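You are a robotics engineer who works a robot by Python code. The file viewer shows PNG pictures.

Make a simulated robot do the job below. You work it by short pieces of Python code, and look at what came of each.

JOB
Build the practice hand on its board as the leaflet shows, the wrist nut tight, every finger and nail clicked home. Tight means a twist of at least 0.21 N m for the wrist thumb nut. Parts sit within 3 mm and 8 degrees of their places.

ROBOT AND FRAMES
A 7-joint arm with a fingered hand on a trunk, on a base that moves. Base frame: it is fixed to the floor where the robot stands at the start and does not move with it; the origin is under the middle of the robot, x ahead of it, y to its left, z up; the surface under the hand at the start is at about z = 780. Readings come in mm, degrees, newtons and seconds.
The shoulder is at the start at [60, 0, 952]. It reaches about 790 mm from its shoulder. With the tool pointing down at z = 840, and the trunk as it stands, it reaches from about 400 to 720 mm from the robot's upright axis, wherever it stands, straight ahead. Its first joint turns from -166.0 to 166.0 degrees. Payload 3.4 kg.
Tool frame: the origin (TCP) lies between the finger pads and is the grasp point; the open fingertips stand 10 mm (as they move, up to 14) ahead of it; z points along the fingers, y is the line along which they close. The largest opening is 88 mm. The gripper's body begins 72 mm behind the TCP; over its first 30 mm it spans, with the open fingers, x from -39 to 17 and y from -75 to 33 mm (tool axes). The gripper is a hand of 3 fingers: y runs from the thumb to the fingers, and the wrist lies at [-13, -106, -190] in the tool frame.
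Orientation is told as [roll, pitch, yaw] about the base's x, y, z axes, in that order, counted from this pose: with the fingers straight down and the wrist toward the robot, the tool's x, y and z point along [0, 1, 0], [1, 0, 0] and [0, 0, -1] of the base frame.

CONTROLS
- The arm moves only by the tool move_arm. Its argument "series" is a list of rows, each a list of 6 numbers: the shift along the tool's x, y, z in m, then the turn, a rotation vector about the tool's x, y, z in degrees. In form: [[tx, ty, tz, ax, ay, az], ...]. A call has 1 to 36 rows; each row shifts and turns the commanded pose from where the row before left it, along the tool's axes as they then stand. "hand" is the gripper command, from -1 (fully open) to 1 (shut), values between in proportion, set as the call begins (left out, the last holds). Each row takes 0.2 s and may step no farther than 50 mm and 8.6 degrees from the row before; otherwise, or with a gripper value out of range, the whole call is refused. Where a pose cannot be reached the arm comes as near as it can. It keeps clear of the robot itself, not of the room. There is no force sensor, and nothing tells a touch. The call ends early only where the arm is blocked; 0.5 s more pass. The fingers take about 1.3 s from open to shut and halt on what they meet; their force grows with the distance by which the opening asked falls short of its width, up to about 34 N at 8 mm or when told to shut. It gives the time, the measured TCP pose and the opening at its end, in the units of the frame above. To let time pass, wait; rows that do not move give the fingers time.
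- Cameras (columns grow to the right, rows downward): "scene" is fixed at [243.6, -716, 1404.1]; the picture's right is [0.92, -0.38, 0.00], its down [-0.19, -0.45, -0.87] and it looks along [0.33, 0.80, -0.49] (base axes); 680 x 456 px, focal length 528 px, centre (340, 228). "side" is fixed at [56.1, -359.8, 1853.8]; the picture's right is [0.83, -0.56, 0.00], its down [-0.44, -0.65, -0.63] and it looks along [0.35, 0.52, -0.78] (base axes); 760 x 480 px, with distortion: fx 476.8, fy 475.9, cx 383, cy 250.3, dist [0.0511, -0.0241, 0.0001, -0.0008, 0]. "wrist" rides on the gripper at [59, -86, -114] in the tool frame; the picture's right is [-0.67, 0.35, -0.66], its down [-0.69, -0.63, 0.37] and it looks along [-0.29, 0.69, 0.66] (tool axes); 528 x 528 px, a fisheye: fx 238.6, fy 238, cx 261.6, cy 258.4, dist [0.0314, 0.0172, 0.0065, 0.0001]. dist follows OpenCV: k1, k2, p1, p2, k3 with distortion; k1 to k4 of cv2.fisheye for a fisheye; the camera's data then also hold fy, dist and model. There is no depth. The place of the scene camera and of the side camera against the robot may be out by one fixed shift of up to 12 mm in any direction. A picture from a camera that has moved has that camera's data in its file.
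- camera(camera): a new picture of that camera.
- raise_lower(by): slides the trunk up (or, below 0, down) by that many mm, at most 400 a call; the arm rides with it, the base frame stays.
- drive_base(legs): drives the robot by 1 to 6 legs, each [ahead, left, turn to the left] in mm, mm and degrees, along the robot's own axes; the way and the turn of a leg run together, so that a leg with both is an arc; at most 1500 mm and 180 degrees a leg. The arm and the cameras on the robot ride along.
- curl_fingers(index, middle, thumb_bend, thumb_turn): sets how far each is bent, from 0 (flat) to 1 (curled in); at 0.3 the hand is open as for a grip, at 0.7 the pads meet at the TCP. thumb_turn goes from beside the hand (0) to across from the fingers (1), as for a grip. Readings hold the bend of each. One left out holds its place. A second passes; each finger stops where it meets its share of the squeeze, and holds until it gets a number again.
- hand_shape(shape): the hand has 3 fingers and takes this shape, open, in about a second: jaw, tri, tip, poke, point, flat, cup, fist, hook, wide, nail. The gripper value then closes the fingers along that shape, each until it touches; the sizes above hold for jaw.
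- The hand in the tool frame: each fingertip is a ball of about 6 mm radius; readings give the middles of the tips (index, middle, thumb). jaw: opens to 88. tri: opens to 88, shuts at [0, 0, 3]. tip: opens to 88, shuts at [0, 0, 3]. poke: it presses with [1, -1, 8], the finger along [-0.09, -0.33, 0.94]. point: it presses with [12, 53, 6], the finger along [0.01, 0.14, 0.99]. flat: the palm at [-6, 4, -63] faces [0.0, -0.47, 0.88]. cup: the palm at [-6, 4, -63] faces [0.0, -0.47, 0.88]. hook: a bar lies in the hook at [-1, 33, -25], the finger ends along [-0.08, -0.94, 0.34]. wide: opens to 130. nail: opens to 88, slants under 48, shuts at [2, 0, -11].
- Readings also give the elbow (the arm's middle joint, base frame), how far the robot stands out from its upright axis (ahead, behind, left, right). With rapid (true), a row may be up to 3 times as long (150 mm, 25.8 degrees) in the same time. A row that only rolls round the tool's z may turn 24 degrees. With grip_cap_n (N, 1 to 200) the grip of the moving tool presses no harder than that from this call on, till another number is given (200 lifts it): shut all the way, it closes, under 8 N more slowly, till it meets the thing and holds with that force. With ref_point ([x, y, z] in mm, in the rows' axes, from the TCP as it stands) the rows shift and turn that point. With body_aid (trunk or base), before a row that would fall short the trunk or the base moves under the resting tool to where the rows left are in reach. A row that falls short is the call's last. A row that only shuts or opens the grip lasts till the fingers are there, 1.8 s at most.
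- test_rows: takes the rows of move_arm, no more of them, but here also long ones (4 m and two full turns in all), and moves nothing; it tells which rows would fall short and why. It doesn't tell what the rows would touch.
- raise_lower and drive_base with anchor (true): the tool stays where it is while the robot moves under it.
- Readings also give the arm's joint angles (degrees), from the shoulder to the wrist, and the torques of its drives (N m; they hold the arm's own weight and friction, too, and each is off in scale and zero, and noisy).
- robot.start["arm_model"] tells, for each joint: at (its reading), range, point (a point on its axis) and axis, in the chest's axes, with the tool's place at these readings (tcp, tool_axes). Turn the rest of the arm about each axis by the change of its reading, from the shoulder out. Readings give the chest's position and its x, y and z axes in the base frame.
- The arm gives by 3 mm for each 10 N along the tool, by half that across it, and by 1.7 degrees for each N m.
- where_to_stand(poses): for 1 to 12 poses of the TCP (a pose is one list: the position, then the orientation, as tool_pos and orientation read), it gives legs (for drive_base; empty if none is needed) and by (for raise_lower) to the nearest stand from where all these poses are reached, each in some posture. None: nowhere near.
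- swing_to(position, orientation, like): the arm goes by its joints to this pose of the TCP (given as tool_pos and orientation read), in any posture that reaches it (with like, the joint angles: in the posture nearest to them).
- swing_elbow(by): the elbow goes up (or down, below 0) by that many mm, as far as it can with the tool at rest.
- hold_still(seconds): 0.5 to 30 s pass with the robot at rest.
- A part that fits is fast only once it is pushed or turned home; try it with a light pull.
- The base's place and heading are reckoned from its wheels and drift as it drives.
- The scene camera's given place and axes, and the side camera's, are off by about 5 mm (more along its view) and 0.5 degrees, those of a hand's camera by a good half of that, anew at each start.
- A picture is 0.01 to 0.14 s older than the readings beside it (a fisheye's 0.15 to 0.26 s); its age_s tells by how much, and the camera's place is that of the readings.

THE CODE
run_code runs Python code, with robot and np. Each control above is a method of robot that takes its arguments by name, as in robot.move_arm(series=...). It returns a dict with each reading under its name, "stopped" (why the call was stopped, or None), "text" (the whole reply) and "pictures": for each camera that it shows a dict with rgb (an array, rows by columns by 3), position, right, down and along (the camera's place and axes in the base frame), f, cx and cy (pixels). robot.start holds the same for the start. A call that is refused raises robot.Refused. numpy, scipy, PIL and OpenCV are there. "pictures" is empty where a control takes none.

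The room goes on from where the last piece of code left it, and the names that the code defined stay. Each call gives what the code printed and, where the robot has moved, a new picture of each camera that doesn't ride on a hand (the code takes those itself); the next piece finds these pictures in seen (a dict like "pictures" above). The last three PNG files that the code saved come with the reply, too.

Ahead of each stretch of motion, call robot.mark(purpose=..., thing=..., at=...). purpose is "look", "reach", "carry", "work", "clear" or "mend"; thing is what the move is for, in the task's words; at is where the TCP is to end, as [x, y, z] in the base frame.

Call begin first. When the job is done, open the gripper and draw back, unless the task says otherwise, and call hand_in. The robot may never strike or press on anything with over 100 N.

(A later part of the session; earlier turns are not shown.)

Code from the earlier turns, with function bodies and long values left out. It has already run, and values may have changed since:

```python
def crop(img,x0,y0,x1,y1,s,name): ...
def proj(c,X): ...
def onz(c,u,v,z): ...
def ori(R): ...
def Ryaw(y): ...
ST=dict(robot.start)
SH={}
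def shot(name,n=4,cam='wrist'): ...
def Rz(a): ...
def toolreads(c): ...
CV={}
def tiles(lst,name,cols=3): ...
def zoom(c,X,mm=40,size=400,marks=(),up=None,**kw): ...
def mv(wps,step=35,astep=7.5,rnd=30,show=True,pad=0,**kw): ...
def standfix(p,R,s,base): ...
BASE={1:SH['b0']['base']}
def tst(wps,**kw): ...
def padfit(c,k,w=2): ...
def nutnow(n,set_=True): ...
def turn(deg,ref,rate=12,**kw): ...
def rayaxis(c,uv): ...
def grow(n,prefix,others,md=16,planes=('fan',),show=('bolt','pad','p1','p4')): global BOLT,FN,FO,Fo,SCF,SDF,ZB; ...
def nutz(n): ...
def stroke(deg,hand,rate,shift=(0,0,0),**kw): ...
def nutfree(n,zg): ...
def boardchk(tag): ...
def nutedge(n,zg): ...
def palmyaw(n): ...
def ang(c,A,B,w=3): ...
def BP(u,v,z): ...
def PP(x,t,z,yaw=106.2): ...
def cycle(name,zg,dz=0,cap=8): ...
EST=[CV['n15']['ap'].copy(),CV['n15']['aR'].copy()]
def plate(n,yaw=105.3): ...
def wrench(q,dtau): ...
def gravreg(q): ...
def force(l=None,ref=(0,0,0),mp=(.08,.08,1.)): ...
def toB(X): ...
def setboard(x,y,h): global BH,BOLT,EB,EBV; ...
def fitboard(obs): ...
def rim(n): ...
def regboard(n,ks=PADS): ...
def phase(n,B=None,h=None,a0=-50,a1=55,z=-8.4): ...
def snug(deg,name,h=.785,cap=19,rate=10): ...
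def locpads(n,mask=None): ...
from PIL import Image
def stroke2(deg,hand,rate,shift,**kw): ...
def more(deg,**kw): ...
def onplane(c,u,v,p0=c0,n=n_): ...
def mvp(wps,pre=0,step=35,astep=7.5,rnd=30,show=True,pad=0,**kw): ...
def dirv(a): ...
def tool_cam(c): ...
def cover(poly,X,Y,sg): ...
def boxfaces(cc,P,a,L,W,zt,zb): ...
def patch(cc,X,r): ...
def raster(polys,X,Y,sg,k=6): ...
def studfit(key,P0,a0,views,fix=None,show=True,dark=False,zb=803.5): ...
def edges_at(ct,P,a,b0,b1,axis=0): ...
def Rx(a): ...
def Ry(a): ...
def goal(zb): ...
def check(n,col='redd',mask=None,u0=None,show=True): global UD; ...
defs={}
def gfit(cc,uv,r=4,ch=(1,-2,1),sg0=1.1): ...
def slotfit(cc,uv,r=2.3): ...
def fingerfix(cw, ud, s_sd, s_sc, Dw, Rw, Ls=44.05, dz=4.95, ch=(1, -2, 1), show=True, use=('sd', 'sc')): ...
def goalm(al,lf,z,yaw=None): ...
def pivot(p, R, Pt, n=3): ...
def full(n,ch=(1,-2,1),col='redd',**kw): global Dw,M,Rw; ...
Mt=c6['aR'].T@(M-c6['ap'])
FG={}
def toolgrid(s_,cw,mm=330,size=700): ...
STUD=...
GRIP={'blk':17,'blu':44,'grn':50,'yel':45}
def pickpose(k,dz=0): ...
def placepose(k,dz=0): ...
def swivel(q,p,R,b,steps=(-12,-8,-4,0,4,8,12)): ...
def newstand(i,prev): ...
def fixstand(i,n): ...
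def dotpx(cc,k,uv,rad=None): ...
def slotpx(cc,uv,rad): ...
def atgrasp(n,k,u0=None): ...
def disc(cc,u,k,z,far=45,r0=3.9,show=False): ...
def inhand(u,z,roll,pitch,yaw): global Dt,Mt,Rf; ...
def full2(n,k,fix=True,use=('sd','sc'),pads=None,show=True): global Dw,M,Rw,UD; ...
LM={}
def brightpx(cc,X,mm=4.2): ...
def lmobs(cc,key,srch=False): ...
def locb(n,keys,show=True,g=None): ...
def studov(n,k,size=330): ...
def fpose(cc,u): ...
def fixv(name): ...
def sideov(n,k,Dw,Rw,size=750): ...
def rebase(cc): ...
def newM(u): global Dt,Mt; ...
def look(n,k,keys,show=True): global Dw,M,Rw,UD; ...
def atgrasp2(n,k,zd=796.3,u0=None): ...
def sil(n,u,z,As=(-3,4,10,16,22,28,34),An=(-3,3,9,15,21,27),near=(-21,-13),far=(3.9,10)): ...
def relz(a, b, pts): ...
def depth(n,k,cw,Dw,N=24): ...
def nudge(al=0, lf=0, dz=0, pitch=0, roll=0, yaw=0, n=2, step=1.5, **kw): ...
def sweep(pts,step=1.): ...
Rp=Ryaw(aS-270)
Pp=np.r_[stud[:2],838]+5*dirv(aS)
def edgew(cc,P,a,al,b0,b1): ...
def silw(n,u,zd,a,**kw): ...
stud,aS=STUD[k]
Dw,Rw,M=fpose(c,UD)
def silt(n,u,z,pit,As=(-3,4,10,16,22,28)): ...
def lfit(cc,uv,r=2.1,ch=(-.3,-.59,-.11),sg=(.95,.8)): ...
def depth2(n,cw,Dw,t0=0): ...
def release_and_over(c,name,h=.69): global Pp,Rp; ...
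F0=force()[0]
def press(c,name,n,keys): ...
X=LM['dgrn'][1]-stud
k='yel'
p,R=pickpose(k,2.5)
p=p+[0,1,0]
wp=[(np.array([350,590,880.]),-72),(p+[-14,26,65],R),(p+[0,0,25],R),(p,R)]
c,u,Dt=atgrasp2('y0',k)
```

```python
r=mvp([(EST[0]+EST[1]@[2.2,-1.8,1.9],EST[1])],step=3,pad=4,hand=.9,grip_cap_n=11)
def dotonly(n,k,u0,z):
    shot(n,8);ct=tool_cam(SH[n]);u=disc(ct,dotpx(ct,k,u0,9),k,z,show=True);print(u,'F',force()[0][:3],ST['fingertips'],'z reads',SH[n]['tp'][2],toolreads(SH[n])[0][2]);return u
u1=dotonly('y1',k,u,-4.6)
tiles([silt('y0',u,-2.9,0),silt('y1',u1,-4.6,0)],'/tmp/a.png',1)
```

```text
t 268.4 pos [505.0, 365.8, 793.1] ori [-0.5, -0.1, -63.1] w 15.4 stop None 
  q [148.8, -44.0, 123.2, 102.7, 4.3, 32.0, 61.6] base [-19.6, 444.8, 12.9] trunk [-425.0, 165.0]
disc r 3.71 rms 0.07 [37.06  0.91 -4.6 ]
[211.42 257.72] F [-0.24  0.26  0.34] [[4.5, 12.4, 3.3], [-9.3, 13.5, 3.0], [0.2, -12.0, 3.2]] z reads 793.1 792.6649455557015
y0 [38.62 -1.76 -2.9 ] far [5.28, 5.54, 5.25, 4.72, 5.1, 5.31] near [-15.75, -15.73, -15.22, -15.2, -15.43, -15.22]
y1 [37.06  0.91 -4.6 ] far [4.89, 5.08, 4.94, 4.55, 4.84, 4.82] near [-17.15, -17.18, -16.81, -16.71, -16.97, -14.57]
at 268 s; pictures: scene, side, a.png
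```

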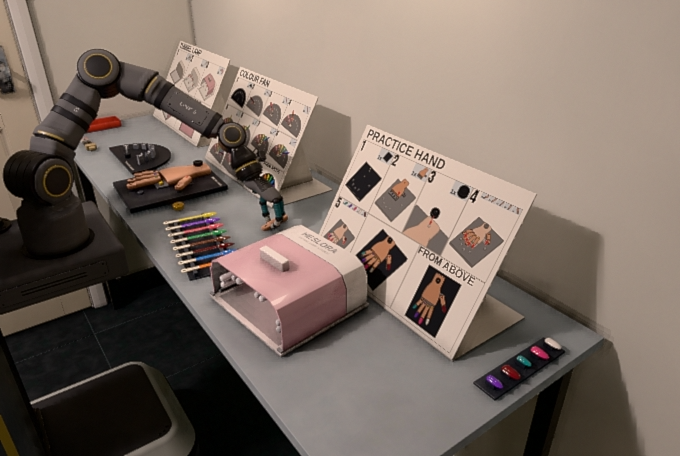

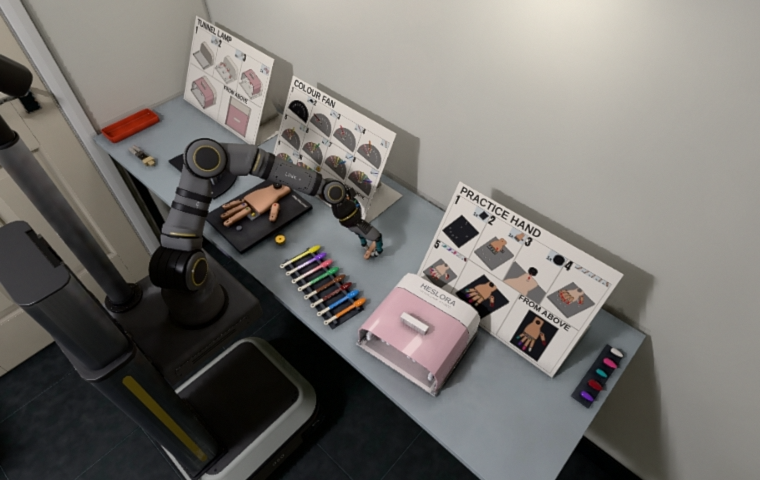

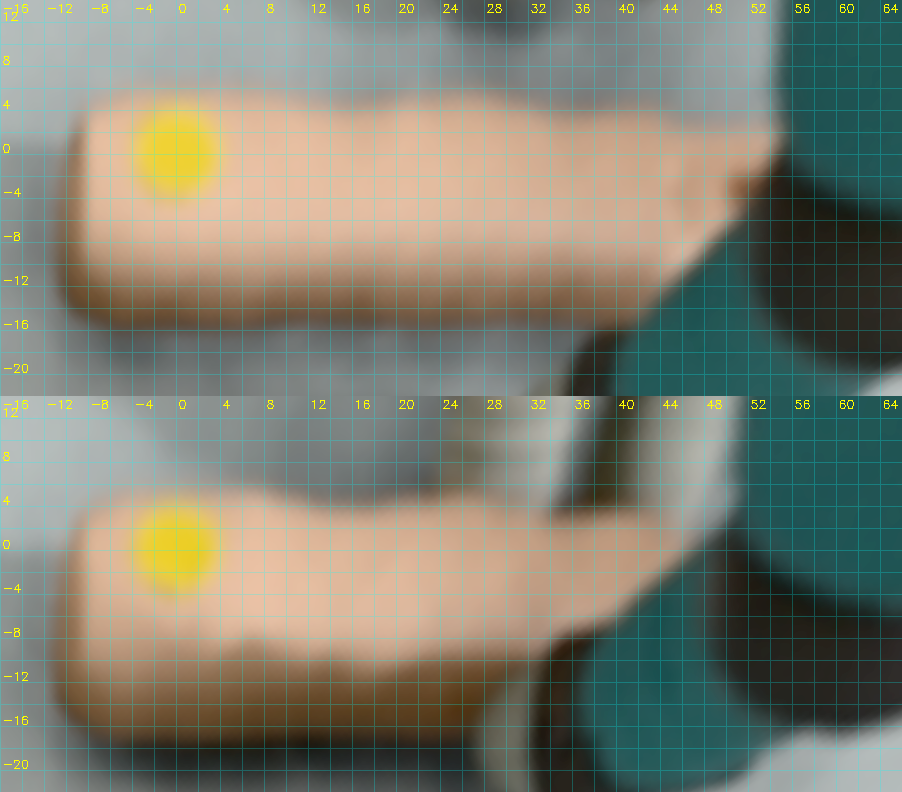

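```python
UD=u1;inhand(u1,-4.6,4,.5,.3)
stud,aS=STUD[k]
p0,R_=standfix(*toolreads(SH['y1']),2,BASE[2]);EST[0]=p0+[0,-1.5,-.6];EST[1]=R_
p,R=goalm(.6,0.2,827);print(p,ori(R))
wp=[(EST[0]+[0,0,40],EST[1]),(np.array([450,440,872.]),-64),(np.array([300,600,875.]),-68),(p+[5,-14,24],R),(p,R)]
tst(wp,step=38,rnd=20)
robot.mark(purpose='carry',thing='index finger (yellow dot)',at=[float(v) for v in p])
mv(wp,step=38,rnd=20);F0=force()[0];print(ST['fingertips'])
KB=['bolt','dred','dblk','dblu','dgrn','sblk']
c=look('y2',k,KB,show=False)
def dotside(n,k,cw,u,zs,refs,size=500):
    mk=[onz(cw,*u,z) for z in zs];print([(round(m[2],1),round((m-stud)@dirv(aS),1),round((m-stud)@dirv(aS+90),1)) for m in mk])
    return [zoom(fixv(nm+n),mk[len(mk)//2],60,size,sharp=1,gam=.9,marks=mk+[LM[r][1] for r in refs])['im'] for nm in('sd','sc')]
depth('y2',k,c,Dw)
tiles(sideov('y2',k,Dw,Rw,500)+[silt('y2',UD,-4.6,0)[:, :500][:396].repeat(1,0) if False else zoom(c,Dw+Rw@[-20,0,12],100,500,gam=.8)['im']]+dotside('y2',k,c,UD,Dw[2]+np.array([-6,-3,0,3]),['dblu','dgrn']),'/tmp/a.png',3)
Image.fromarray(silt('y2',UD,-4.6,0)).save('/tmp/b.png')
```

```text
Dt [37.06  0.91 -4.6 ] Mt [38.29 -0.23 11.55]
[247.85 649.95 838.86] [ -0.48  -4.   -69.6 ]
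13 every row is in reach
fingertips at the last pose, as now bent (base frame): [[254.0, 639.0, 839.0], [241.0, 633.0, 839.0], [241.0, 660.0, 838.0]]
t 272.0 pos [245.1, 649.4, 840.3] ori [-0.4, -3.9, -69.3] w 15.5 stop None 
  q [64.7, -29.2, 105.3, 121.3, -6.9, 72.9, 122.4] base [-19.6, 444.8, 12.9] trunk [-425.0, 165.0]
[[4.5, 12.4, 3.3], [-9.3, 12.1, 2.4], [0.2, -12.0, 3.2]]
y2 d [-0.67 -0.14 -0.18  0.12 -0.09  0.12] sd [0.07 0.11 0.28] {'bolt': (-0.0, 0.06), 'dred': (0.12, -0.02), 'dblk': (-0.04, 0.03), 'dblu': (0.11, -0.02), 'dgrn': (-0.22, -0.08), 'sblk': (0.01, 0.13)} 
  at [246.23 650.18 840.57] [ -0.28  -3.83 -69.26] vs est [-1.62  0.22  1.71]
dot px [209.96 258.38] tool [37.52 -0.23 -4.6 ] mouth al 1.52 lf -1.99 z 828.77 dF [0. 0. 0.] w 15.5
sd e [0.37 0.11] t 0.8 sg [1.68 2.11] amp 29 rms 2.3
sc e [1.52 2.03] t 6.6 sg [2.28 1.91] amp 29 rms 3.1
[(np.float64(839.0), np.float64(3.8), np.float64(3.3)), (np.float64(842.0), np.float64(3.3), np.float64(0.7)), (np.float64(845.0), np.float64(2.7), np.float64(-1.9)), (np.float64(848.0), np.float64(2.1), np.float64(-4.6))]
y2 [37.52 -0.23 -4.6 ] far [5.18, 5.48, 5.38, 4.89, 5.42, 5.42] near [-16.5, -17.03, -16.5, -16.24, -16.36, -15.78]
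at 272 s; pictures: scene, side, a.png, b.png
```

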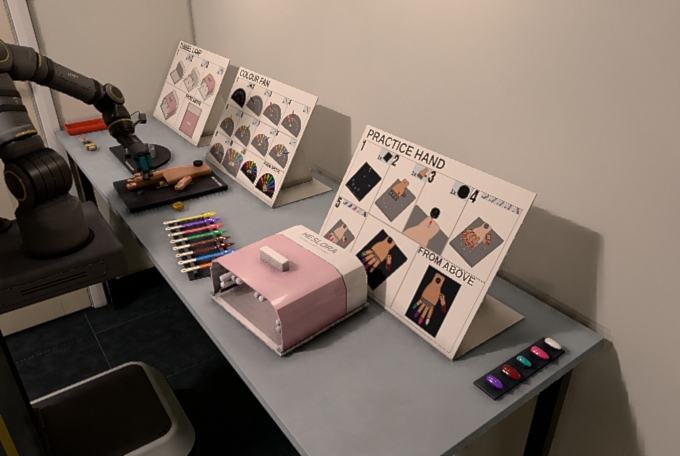

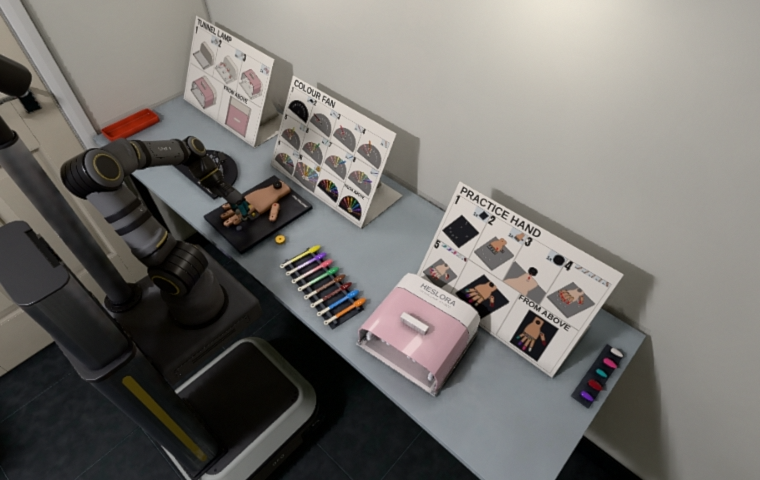

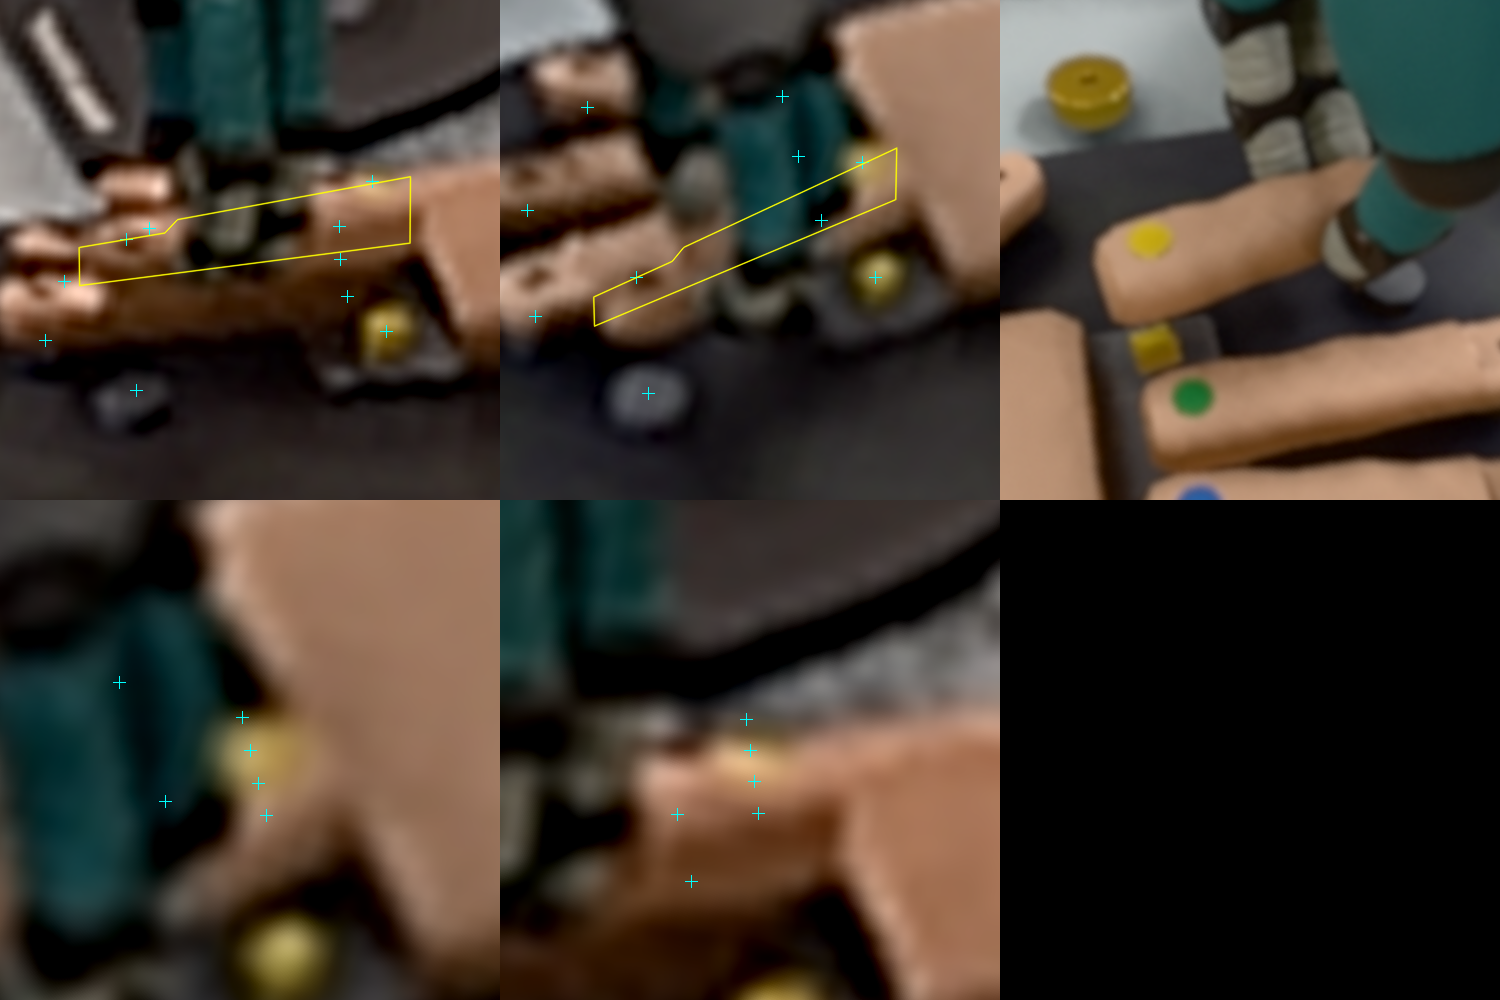

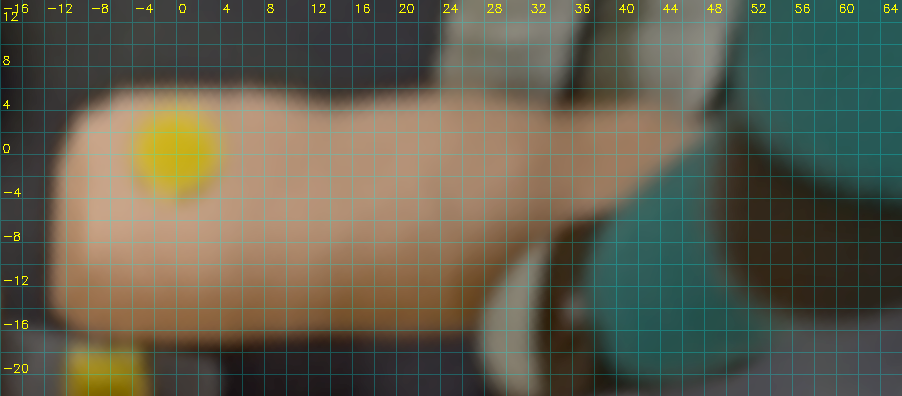

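```python
inhand(UD,-3.7,2,-.2,.3);rebase(c);fpose(c,UD)
p,R=goalm(.6,0.3,813.8)
mv(pivot(p,R,Mt,2),step=6,astep=3,rnd=0)
c=look('y3',k,KB,show=False)
tiles([zoom(c,Dw+Rw@[-20,0,12],100,500,gam=.8)['im']]+dotside('y3',k,c,UD,Dw[2]+np.array([-6,-3,0,3]),['dblu','dgrn']),'/tmp/a.png',3)
```

```text
Dt [37.36  0.46 -3.7 ] Mt [38.4  -0.11 12.49]
dot px [209.96 258.38] tool [37.36  0.46 -3.7 ] mouth al 1.88 lf -0.68 z 827.91 dF [0. 0. 0.] w 15.5
t 273.4 pos [246.2, 648.6, 826.6] ori [-0.1, -2.0, -69.8] w 15.5 stop None 
  q [66.3, -29.8, 106.6, 122.7, -5.0, 69.5, 122.3] base [-19.6, 444.8, 12.9] trunk [-425.0, 165.0]
y3 d [-1.02  0.36 -0.36  0.12 -0.2   0.12] sd [0.06 0.1  0.26] {'bolt': (-0.08, 0.05), 'dred': (0.22, 0.03), 'dblk': (-0.0, -0.05), 'dblu': (0.05, -0.05), 'dgrn': (-0.13, -0.02), 'sblk': (0.01, 0.19)} 
  at [247.21 650.48 826.44] [  0.13  -2.01 -69.7 ] vs est [-0.54  0.98  0.29]
dot px [209.82 258.27] tool [37.47  0.45 -3.7 ] mouth al 0.67 lf -0.74 z 814.04 dF [-0.   -0.35 -1.13] w 15.5
[(np.float64(824.2), np.float64(2.9), np.float64(4.2)), (np.float64(827.2), np.float64(2.3), np.float64(1.7)), (np.float64(830.2), np.float64(1.7), np.float64(-0.7)), (np.float64(833.2), np.float64(1.2), np.float64(-3.2))]
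at 273 s; pictures: scene, side, a.png
```

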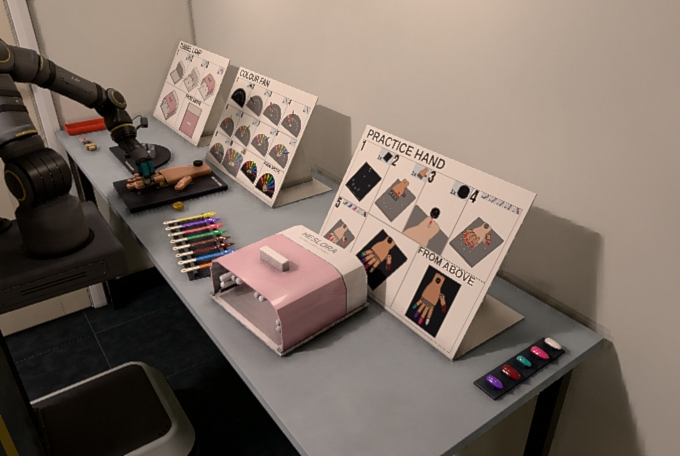

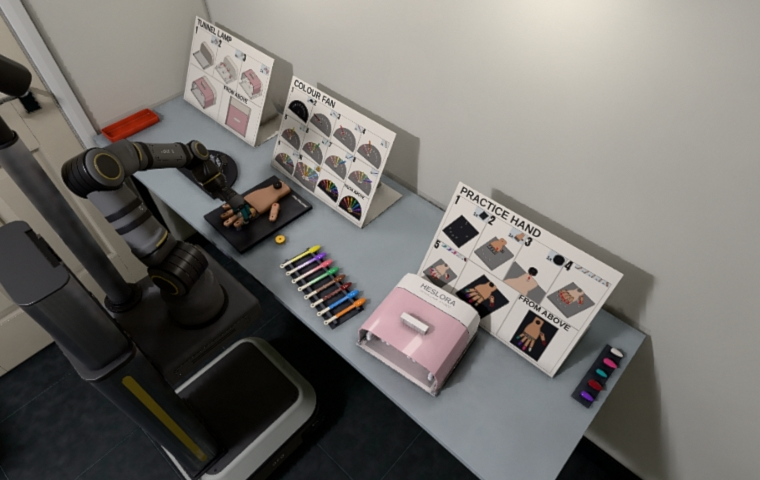

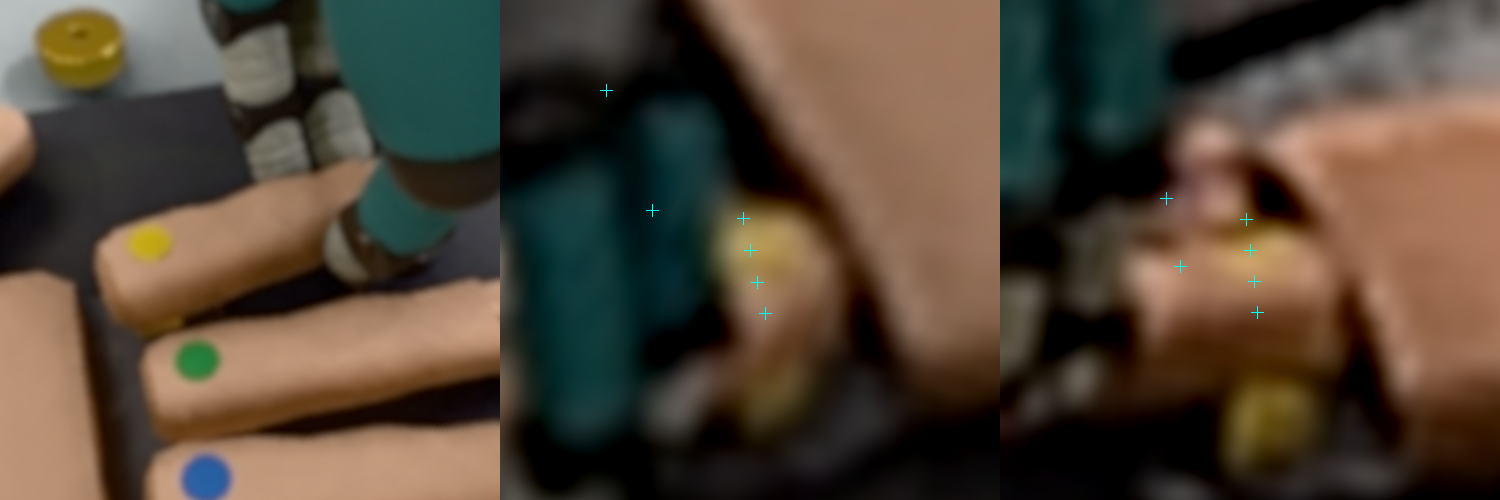

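```python
robot.mark(purpose='work',thing='index finger (yellow dot)',at=[float(v) for v in EST[0]-[0,0,10]])
sweep([(0,.55,-.7),(0,.55,-5)],step=1.8)
c=look('y4',k,KB,show=False)
tiles([zoom(c,Dw+Rw@[-20,0,12],100,500,gam=.8)['im']]+dotside('y4',k,c,UD,Dw[2]+np.array([-6,-3,0,3]),['dblu','dgrn']),'/tmp/a.png',3)
```

```text
t 274.6 pos [247.0, 646.7, 821.2] ori [-0.1, -2.0, -69.8] w 15.8 stop None 
  q [67.0, -30.5, 107.4, 123.0, -4.3, 68.6, 122.2] base [-19.6, 444.8, 12.9] trunk [-425.0, 165.0]
y4 d [-1.55  0.96  0.4   0.05 -0.15  0.09] sd [0.06 0.09 0.24] {'bolt': (-0.06, 0.01), 'dred': (0.14, 0.07), 'dblk': (-0.01, -0.03), 'dblu': (0.09, 0.02), 'dgrn': (-0.18, -0.09), 'sblk': (-0.0, 0.09)} 
  at [247.24 650.04 821.92] [  0.1   -2.03 -69.7 ] vs est [-0.7   1.05  0.77]
dot px [212.85 256.94] tool [36.48  2.83 -3.7 ] mouth al 1.81 lf 2.06 z 809.58 dF [ 0.65  0.17 -2.15] w 15.8
[(np.float64(819.8), np.float64(4.1), np.float64(7.1)), (np.float64(822.8), np.float64(3.5), np.float64(4.6)), (np.float64(825.8), np.float64(2.9), np.float64(2.0)), (np.float64(828.8), np.float64(2.3), np.float64(-0.5))]
at 275 s; pictures: scene, side, a.png
```

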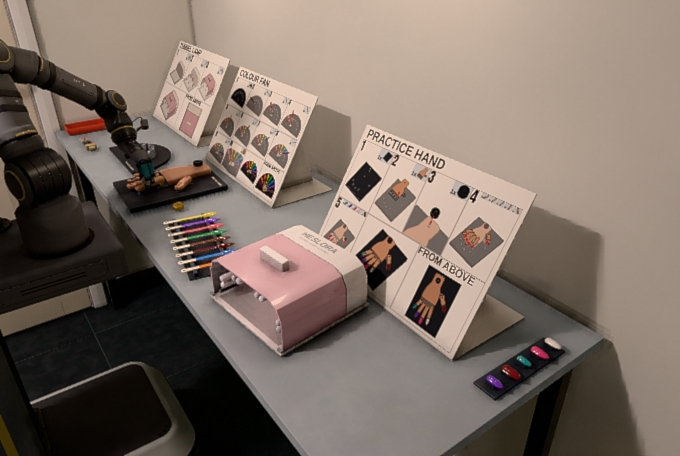

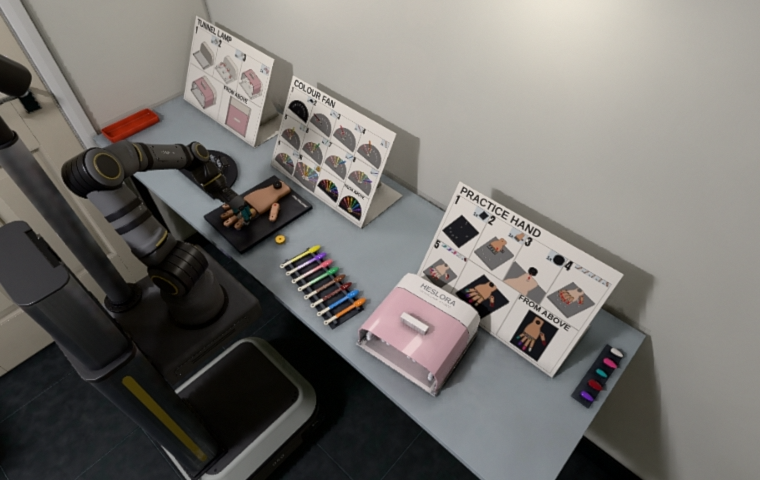

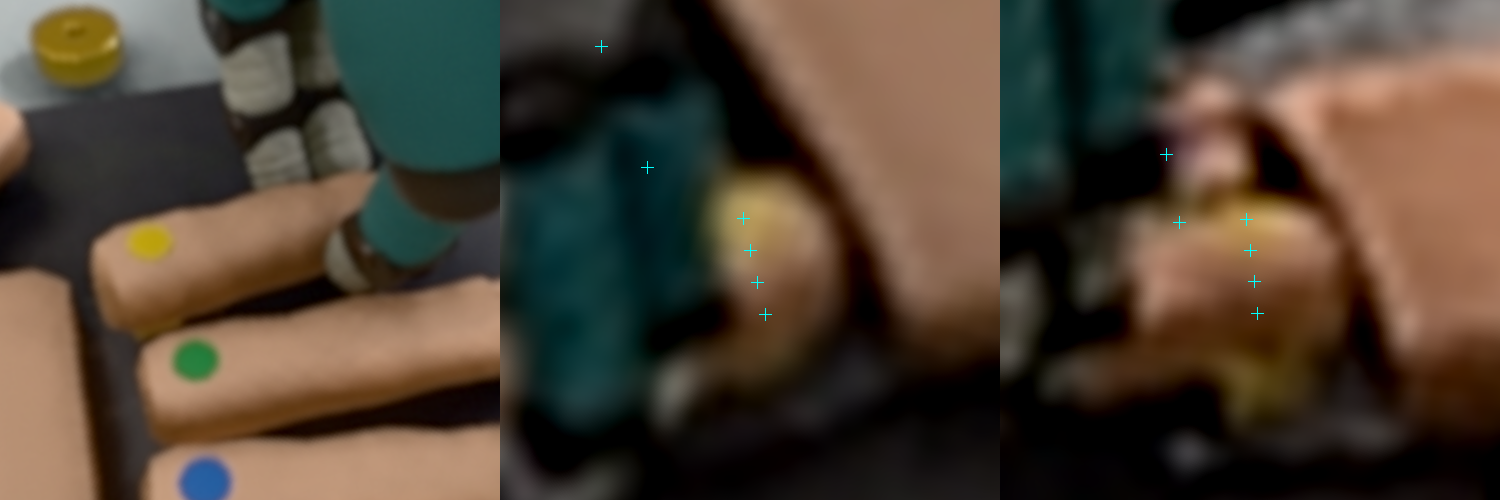

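```python
import inspect
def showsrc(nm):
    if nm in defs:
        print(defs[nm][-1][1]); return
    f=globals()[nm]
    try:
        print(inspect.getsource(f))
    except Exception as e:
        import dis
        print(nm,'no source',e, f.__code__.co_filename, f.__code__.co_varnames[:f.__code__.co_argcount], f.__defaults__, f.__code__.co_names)
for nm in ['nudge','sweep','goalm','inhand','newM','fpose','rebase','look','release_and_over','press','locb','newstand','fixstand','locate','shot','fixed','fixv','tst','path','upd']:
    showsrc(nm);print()
```

```text
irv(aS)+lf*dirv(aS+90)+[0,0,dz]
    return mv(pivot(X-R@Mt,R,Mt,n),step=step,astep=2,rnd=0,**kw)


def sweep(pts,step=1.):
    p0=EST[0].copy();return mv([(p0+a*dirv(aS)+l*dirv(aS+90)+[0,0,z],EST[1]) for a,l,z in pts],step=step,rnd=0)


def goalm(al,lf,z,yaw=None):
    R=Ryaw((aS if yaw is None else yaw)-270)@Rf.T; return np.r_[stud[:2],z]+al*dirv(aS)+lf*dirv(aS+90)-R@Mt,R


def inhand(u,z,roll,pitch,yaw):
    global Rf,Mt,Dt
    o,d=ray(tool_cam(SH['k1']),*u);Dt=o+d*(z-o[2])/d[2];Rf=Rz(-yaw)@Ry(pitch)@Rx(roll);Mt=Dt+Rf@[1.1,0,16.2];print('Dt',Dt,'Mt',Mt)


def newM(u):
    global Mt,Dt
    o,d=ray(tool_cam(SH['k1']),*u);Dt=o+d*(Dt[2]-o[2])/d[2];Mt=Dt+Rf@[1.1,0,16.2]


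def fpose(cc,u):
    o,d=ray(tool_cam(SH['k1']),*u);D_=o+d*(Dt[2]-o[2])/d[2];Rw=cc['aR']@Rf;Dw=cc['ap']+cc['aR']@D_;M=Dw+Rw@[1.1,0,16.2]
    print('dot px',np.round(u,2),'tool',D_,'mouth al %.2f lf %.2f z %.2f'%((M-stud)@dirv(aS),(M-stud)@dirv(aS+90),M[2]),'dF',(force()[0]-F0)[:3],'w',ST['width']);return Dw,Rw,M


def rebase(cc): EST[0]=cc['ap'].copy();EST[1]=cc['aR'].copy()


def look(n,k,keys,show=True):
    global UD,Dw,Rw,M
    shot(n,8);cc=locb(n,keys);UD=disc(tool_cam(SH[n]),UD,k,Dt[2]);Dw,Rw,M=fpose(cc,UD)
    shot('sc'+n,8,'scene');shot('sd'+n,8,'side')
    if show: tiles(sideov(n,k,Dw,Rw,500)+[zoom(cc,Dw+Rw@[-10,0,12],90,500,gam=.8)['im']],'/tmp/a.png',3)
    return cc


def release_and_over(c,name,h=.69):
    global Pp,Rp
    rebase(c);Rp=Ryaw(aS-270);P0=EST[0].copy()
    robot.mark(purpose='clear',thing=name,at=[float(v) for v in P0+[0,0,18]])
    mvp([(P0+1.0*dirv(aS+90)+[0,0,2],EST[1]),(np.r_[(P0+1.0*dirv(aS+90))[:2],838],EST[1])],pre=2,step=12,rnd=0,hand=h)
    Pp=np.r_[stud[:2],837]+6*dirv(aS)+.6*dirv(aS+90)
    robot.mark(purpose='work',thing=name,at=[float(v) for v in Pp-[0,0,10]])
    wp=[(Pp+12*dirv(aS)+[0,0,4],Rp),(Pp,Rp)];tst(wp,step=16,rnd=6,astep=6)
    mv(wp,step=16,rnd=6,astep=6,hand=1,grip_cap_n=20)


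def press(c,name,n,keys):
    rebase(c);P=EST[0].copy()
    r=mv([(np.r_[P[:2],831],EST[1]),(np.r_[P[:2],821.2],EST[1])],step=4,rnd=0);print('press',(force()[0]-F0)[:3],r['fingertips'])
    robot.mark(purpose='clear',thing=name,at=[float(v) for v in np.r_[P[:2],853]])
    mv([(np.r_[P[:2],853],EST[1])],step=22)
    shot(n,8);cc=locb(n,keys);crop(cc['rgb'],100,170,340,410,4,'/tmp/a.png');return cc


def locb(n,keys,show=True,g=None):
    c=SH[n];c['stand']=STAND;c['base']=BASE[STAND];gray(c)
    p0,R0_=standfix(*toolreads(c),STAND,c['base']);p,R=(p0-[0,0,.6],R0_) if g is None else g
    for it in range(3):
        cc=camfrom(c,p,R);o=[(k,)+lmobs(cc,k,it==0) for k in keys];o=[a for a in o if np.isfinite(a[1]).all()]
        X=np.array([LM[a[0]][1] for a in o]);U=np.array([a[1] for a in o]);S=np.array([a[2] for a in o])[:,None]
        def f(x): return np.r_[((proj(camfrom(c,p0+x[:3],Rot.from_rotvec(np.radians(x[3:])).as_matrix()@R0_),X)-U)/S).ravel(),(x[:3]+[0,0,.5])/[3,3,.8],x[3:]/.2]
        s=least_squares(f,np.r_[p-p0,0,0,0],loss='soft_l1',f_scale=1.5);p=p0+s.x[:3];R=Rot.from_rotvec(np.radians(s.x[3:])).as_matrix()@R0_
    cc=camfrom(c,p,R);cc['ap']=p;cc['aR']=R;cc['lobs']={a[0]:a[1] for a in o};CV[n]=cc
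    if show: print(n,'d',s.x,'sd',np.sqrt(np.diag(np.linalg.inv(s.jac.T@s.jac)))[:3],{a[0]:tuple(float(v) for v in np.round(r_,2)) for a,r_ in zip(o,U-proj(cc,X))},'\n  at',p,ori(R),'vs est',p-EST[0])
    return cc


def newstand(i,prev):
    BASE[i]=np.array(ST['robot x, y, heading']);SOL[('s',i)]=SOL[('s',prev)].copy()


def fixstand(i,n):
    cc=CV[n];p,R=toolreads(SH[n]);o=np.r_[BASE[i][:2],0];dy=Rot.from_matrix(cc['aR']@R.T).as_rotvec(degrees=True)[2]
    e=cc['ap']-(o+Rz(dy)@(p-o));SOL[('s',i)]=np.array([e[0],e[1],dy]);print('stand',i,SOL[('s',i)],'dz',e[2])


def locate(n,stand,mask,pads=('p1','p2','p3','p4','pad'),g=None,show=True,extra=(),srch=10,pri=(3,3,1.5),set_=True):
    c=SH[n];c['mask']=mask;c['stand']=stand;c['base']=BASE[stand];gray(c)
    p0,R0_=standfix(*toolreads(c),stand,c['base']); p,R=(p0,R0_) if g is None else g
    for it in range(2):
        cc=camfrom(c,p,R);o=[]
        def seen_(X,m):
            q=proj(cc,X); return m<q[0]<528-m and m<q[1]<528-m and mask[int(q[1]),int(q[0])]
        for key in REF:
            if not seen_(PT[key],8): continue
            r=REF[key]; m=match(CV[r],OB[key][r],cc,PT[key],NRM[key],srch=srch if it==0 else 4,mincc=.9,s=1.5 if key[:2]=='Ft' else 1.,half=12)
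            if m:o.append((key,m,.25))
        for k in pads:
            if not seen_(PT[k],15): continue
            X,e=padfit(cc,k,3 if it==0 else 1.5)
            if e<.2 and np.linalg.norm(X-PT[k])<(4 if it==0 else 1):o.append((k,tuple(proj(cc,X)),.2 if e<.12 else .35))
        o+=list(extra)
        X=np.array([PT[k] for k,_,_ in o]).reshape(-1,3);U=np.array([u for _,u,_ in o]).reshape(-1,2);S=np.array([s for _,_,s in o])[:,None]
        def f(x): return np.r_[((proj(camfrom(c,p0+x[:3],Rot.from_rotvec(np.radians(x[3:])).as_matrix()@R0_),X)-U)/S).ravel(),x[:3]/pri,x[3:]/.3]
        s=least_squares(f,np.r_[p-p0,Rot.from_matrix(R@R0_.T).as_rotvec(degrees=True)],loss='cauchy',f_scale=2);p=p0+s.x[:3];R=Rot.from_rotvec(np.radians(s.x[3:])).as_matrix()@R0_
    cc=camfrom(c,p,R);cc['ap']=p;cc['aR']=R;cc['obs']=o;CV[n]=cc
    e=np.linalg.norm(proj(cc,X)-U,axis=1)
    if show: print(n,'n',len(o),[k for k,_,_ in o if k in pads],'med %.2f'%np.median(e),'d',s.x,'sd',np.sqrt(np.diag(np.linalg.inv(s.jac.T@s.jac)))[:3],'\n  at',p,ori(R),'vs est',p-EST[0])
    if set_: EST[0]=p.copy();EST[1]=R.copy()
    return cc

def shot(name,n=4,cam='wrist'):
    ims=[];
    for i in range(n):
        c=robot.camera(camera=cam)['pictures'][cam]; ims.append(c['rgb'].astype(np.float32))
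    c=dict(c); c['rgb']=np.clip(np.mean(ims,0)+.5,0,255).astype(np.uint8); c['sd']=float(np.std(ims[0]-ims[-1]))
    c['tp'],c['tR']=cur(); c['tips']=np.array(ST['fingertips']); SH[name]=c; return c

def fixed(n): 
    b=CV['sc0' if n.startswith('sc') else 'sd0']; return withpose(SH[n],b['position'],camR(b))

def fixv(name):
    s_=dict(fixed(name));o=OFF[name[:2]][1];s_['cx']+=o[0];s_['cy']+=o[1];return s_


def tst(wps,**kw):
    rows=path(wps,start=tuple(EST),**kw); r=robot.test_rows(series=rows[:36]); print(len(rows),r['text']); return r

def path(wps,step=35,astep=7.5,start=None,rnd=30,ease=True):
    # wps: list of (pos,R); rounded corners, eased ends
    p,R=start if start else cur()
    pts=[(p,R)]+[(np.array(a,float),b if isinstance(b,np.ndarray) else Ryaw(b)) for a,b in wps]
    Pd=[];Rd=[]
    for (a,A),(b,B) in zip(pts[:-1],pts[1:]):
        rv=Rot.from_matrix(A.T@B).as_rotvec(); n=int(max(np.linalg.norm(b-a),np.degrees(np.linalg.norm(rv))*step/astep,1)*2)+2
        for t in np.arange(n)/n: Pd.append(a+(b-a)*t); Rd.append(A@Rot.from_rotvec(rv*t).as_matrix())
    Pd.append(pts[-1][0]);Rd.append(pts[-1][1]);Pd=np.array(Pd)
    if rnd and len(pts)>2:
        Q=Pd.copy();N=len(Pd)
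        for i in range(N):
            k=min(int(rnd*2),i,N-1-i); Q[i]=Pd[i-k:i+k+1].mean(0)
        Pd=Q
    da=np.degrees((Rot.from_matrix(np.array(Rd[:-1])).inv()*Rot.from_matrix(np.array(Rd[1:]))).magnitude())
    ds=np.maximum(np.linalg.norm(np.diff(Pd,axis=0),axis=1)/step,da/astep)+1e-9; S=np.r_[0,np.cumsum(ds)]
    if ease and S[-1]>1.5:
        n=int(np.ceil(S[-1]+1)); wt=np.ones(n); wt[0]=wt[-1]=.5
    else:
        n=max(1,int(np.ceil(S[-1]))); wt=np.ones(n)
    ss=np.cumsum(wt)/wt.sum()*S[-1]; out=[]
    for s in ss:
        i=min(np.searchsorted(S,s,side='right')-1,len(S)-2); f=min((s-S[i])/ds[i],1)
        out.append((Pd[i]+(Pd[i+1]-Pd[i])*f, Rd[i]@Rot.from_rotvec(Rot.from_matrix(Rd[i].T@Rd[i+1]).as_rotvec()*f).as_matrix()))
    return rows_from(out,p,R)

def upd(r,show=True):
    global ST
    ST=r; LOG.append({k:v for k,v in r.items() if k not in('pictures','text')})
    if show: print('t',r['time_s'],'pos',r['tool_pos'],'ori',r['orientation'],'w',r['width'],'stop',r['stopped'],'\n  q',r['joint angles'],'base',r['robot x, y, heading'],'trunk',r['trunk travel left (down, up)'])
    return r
at 275 s; pictures: none, as the robot has not moved
```

```python
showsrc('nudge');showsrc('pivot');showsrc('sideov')
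print(Dt,Mt,UD,EST[0],ori(EST[1]))
Dt[2]=-6.5; Rf=Rz(-.3)@Ry(4)@Rx(2); newM(UD)
cc=CV['y4'];Dw,Rw,M=fpose(cc,UD);print(Dw,M,ori(Rw),Rw)
tiles(sideov('y4',k,Dw,Rw,500)+[zoom(cc,Dw+Rw@[-10,0,12],90,500,gam=.8)['im']],'/tmp/a.png',3)
```

```text
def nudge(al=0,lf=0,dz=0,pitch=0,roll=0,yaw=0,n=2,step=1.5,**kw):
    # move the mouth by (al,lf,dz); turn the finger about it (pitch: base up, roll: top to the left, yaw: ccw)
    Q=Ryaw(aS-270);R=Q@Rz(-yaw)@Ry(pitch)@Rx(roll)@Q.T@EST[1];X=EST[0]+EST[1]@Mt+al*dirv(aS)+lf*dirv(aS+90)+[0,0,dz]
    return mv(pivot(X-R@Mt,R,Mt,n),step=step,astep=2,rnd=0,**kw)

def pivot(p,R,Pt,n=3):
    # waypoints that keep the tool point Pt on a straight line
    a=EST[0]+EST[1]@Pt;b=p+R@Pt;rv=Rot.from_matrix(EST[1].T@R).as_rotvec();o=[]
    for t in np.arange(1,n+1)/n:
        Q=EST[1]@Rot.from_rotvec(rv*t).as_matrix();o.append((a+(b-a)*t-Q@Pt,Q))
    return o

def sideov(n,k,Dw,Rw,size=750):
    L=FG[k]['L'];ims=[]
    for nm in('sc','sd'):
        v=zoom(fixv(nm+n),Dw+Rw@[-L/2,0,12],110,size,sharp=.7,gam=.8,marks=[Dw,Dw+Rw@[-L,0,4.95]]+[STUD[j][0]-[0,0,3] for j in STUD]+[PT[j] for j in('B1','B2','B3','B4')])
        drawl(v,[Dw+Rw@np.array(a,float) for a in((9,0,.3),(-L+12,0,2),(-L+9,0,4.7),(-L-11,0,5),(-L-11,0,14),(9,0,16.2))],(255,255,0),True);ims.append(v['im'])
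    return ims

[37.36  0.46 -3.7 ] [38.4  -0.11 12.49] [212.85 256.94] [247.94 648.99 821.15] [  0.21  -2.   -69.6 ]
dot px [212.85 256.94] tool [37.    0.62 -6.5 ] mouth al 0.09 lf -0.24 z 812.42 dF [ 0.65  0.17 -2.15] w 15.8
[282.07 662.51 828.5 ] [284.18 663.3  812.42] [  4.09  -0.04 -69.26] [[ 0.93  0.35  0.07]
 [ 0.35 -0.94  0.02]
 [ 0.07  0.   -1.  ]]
at 275 s; pictures: a.png
```

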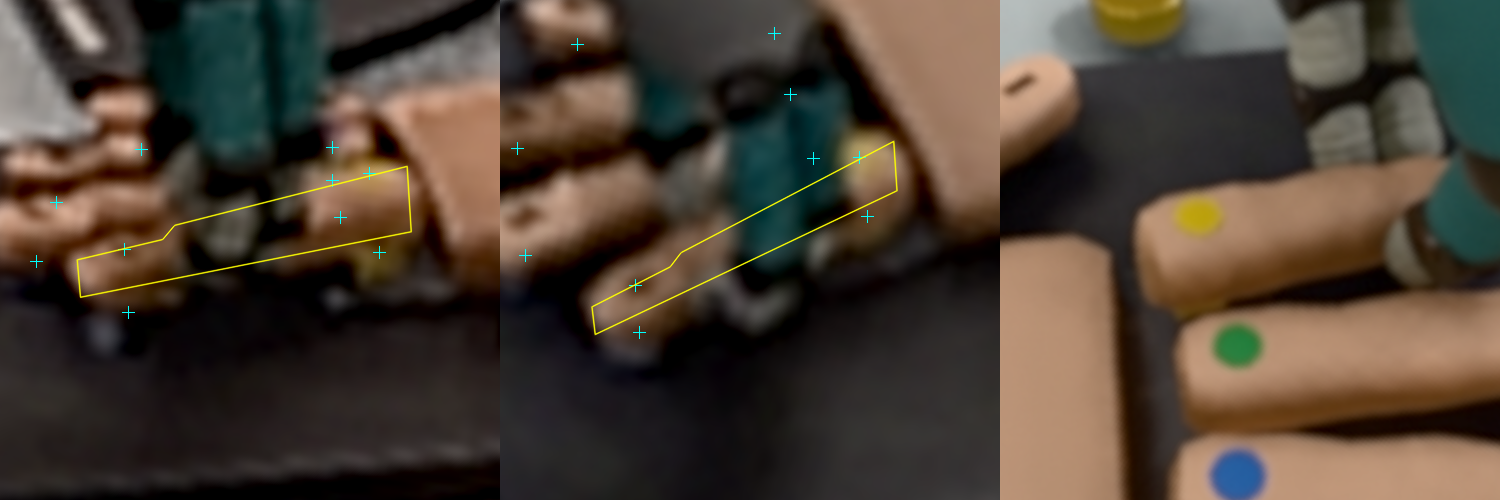

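```python
print(EST[0],CV['y4']['ap'])
robot.mark(purpose='carry',thing='index finger',at=[247.5,649.5,822.0])
nudge(al=.6,lf=.9,pitch=-4.3)
c=look('y5',k,KB)
```

```text
[247.94 648.99 821.15] [247.24 650.04 821.92]
t 275.9 pos [247.0, 647.0, 825.2] ori [-4.2, -1.8, -69.7] w 15.7 stop None 
  q [71.4, -30.8, 109.5, 120.4, -3.2, 71.8, 117.7] base [-19.6, 444.8, 12.9] trunk [-425.0, 165.0]
y5 d [-1.21  0.8  -0.72  0.07 -0.23  0.2 ] sd [0.06 0.11 0.25] {'bolt': (-0.06, 0.04), 'dred': (0.15, 0.06), 'dblk': (-0.02, -0.03), 'dblu': (0.1, -0.02), 'dgrn': (-0.1, -0.11), 'sblk': (-0.08, 0.26)} 
  at [247.89 649.91 824.12] [ -3.99  -1.84 -69.57] vs est [-0.57  1.68  0.06]
dot px [210.33 257.55] tool [37.99 -1.04 -6.5 ] mouth al -0.68 lf -1.58 z 811.73 dF [-0.39  0.2   0.15] w 15.7
at 276 s; pictures: scene, side, a.png
```

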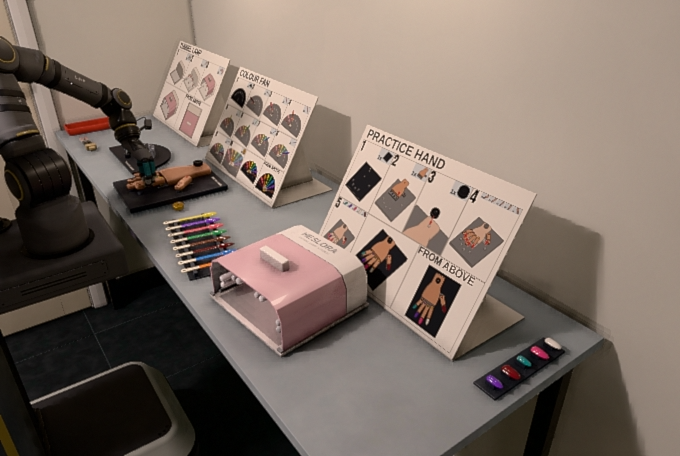

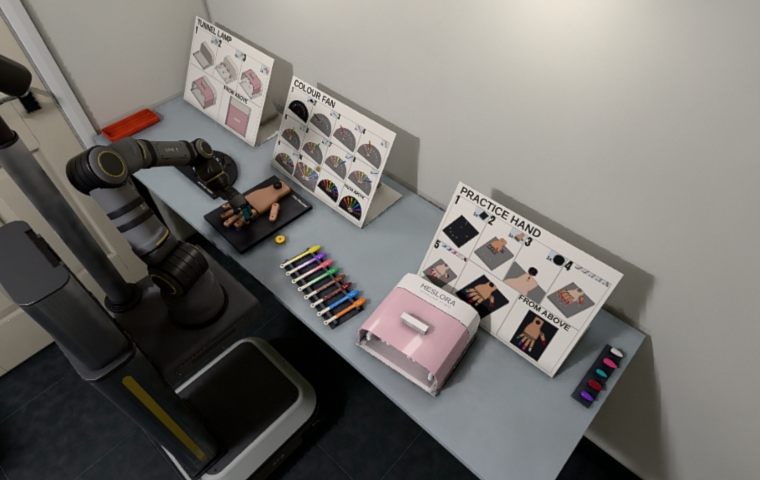

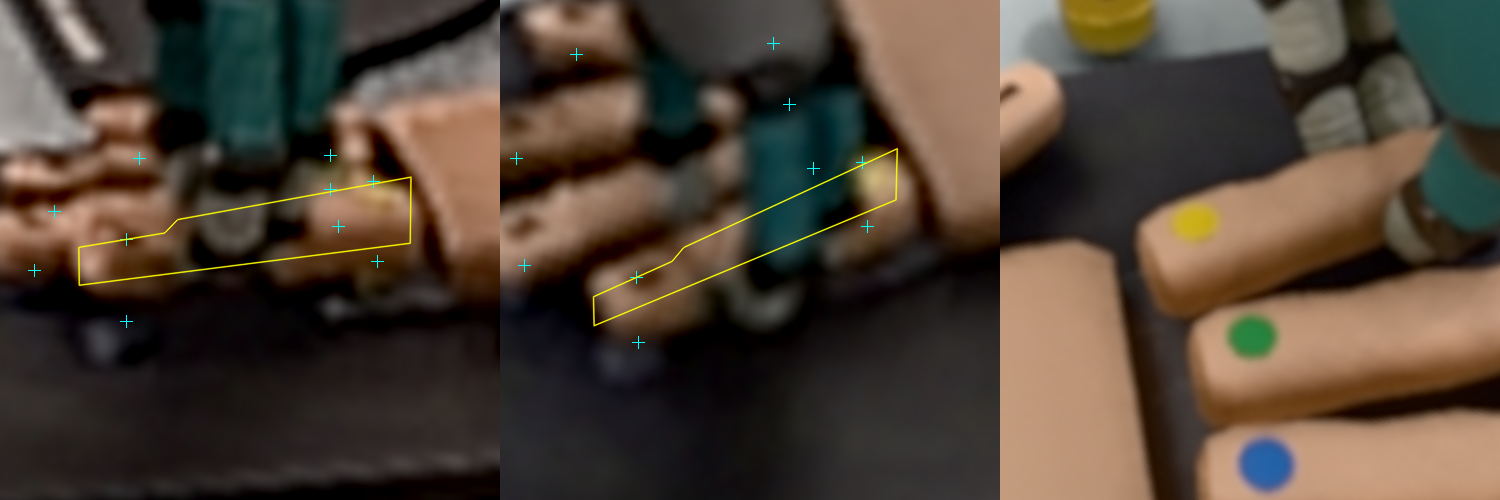

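```python
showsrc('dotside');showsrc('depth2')
for z,pt in((-3.7,0),(-2.7,-1.5),(-1.7,-3)):
    Dt[2]=z; Rf=Rz(-.3)@Ry(pt)@Rx(2); newM(UD)
    Dw,Rw,M=fpose(CV['y5'],UD);print(Dw,'dot al',(Dw-stud)@dirv(aS),'lf',(Dw-stud)@dirv(aS+90),ori(Rw))
Dt[2]=-3.2; Rf=Rz(-.3)@Ry(0)@Rx(2); newM(UD);Dw,Rw,M=fpose(CV['y5'],UD)
tiles(sideov('y5',k,Dw,Rw,750),'/tmp/a.png',2)
```

```text
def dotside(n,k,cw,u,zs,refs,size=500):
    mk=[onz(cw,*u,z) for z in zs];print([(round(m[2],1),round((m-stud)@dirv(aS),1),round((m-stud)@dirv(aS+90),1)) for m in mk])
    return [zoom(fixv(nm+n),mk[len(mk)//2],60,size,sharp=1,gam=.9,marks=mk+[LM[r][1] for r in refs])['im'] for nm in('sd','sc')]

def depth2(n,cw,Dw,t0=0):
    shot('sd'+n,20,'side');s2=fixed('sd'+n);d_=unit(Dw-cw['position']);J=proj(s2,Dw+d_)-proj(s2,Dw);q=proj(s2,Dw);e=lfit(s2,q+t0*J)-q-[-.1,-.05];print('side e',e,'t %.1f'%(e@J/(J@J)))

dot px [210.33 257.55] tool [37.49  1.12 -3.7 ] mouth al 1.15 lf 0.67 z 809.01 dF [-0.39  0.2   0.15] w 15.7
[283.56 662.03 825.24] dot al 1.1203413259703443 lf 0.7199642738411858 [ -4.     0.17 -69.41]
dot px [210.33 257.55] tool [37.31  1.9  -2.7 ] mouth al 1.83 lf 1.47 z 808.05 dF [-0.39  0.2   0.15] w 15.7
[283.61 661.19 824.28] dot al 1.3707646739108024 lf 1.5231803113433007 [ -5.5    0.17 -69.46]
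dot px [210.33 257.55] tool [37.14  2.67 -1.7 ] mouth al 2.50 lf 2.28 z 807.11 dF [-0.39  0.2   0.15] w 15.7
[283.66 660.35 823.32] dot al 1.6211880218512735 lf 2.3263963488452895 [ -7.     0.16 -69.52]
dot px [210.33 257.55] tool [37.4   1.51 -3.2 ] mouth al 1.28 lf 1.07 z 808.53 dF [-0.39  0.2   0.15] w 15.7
at 276 s; pictures: a.png
```

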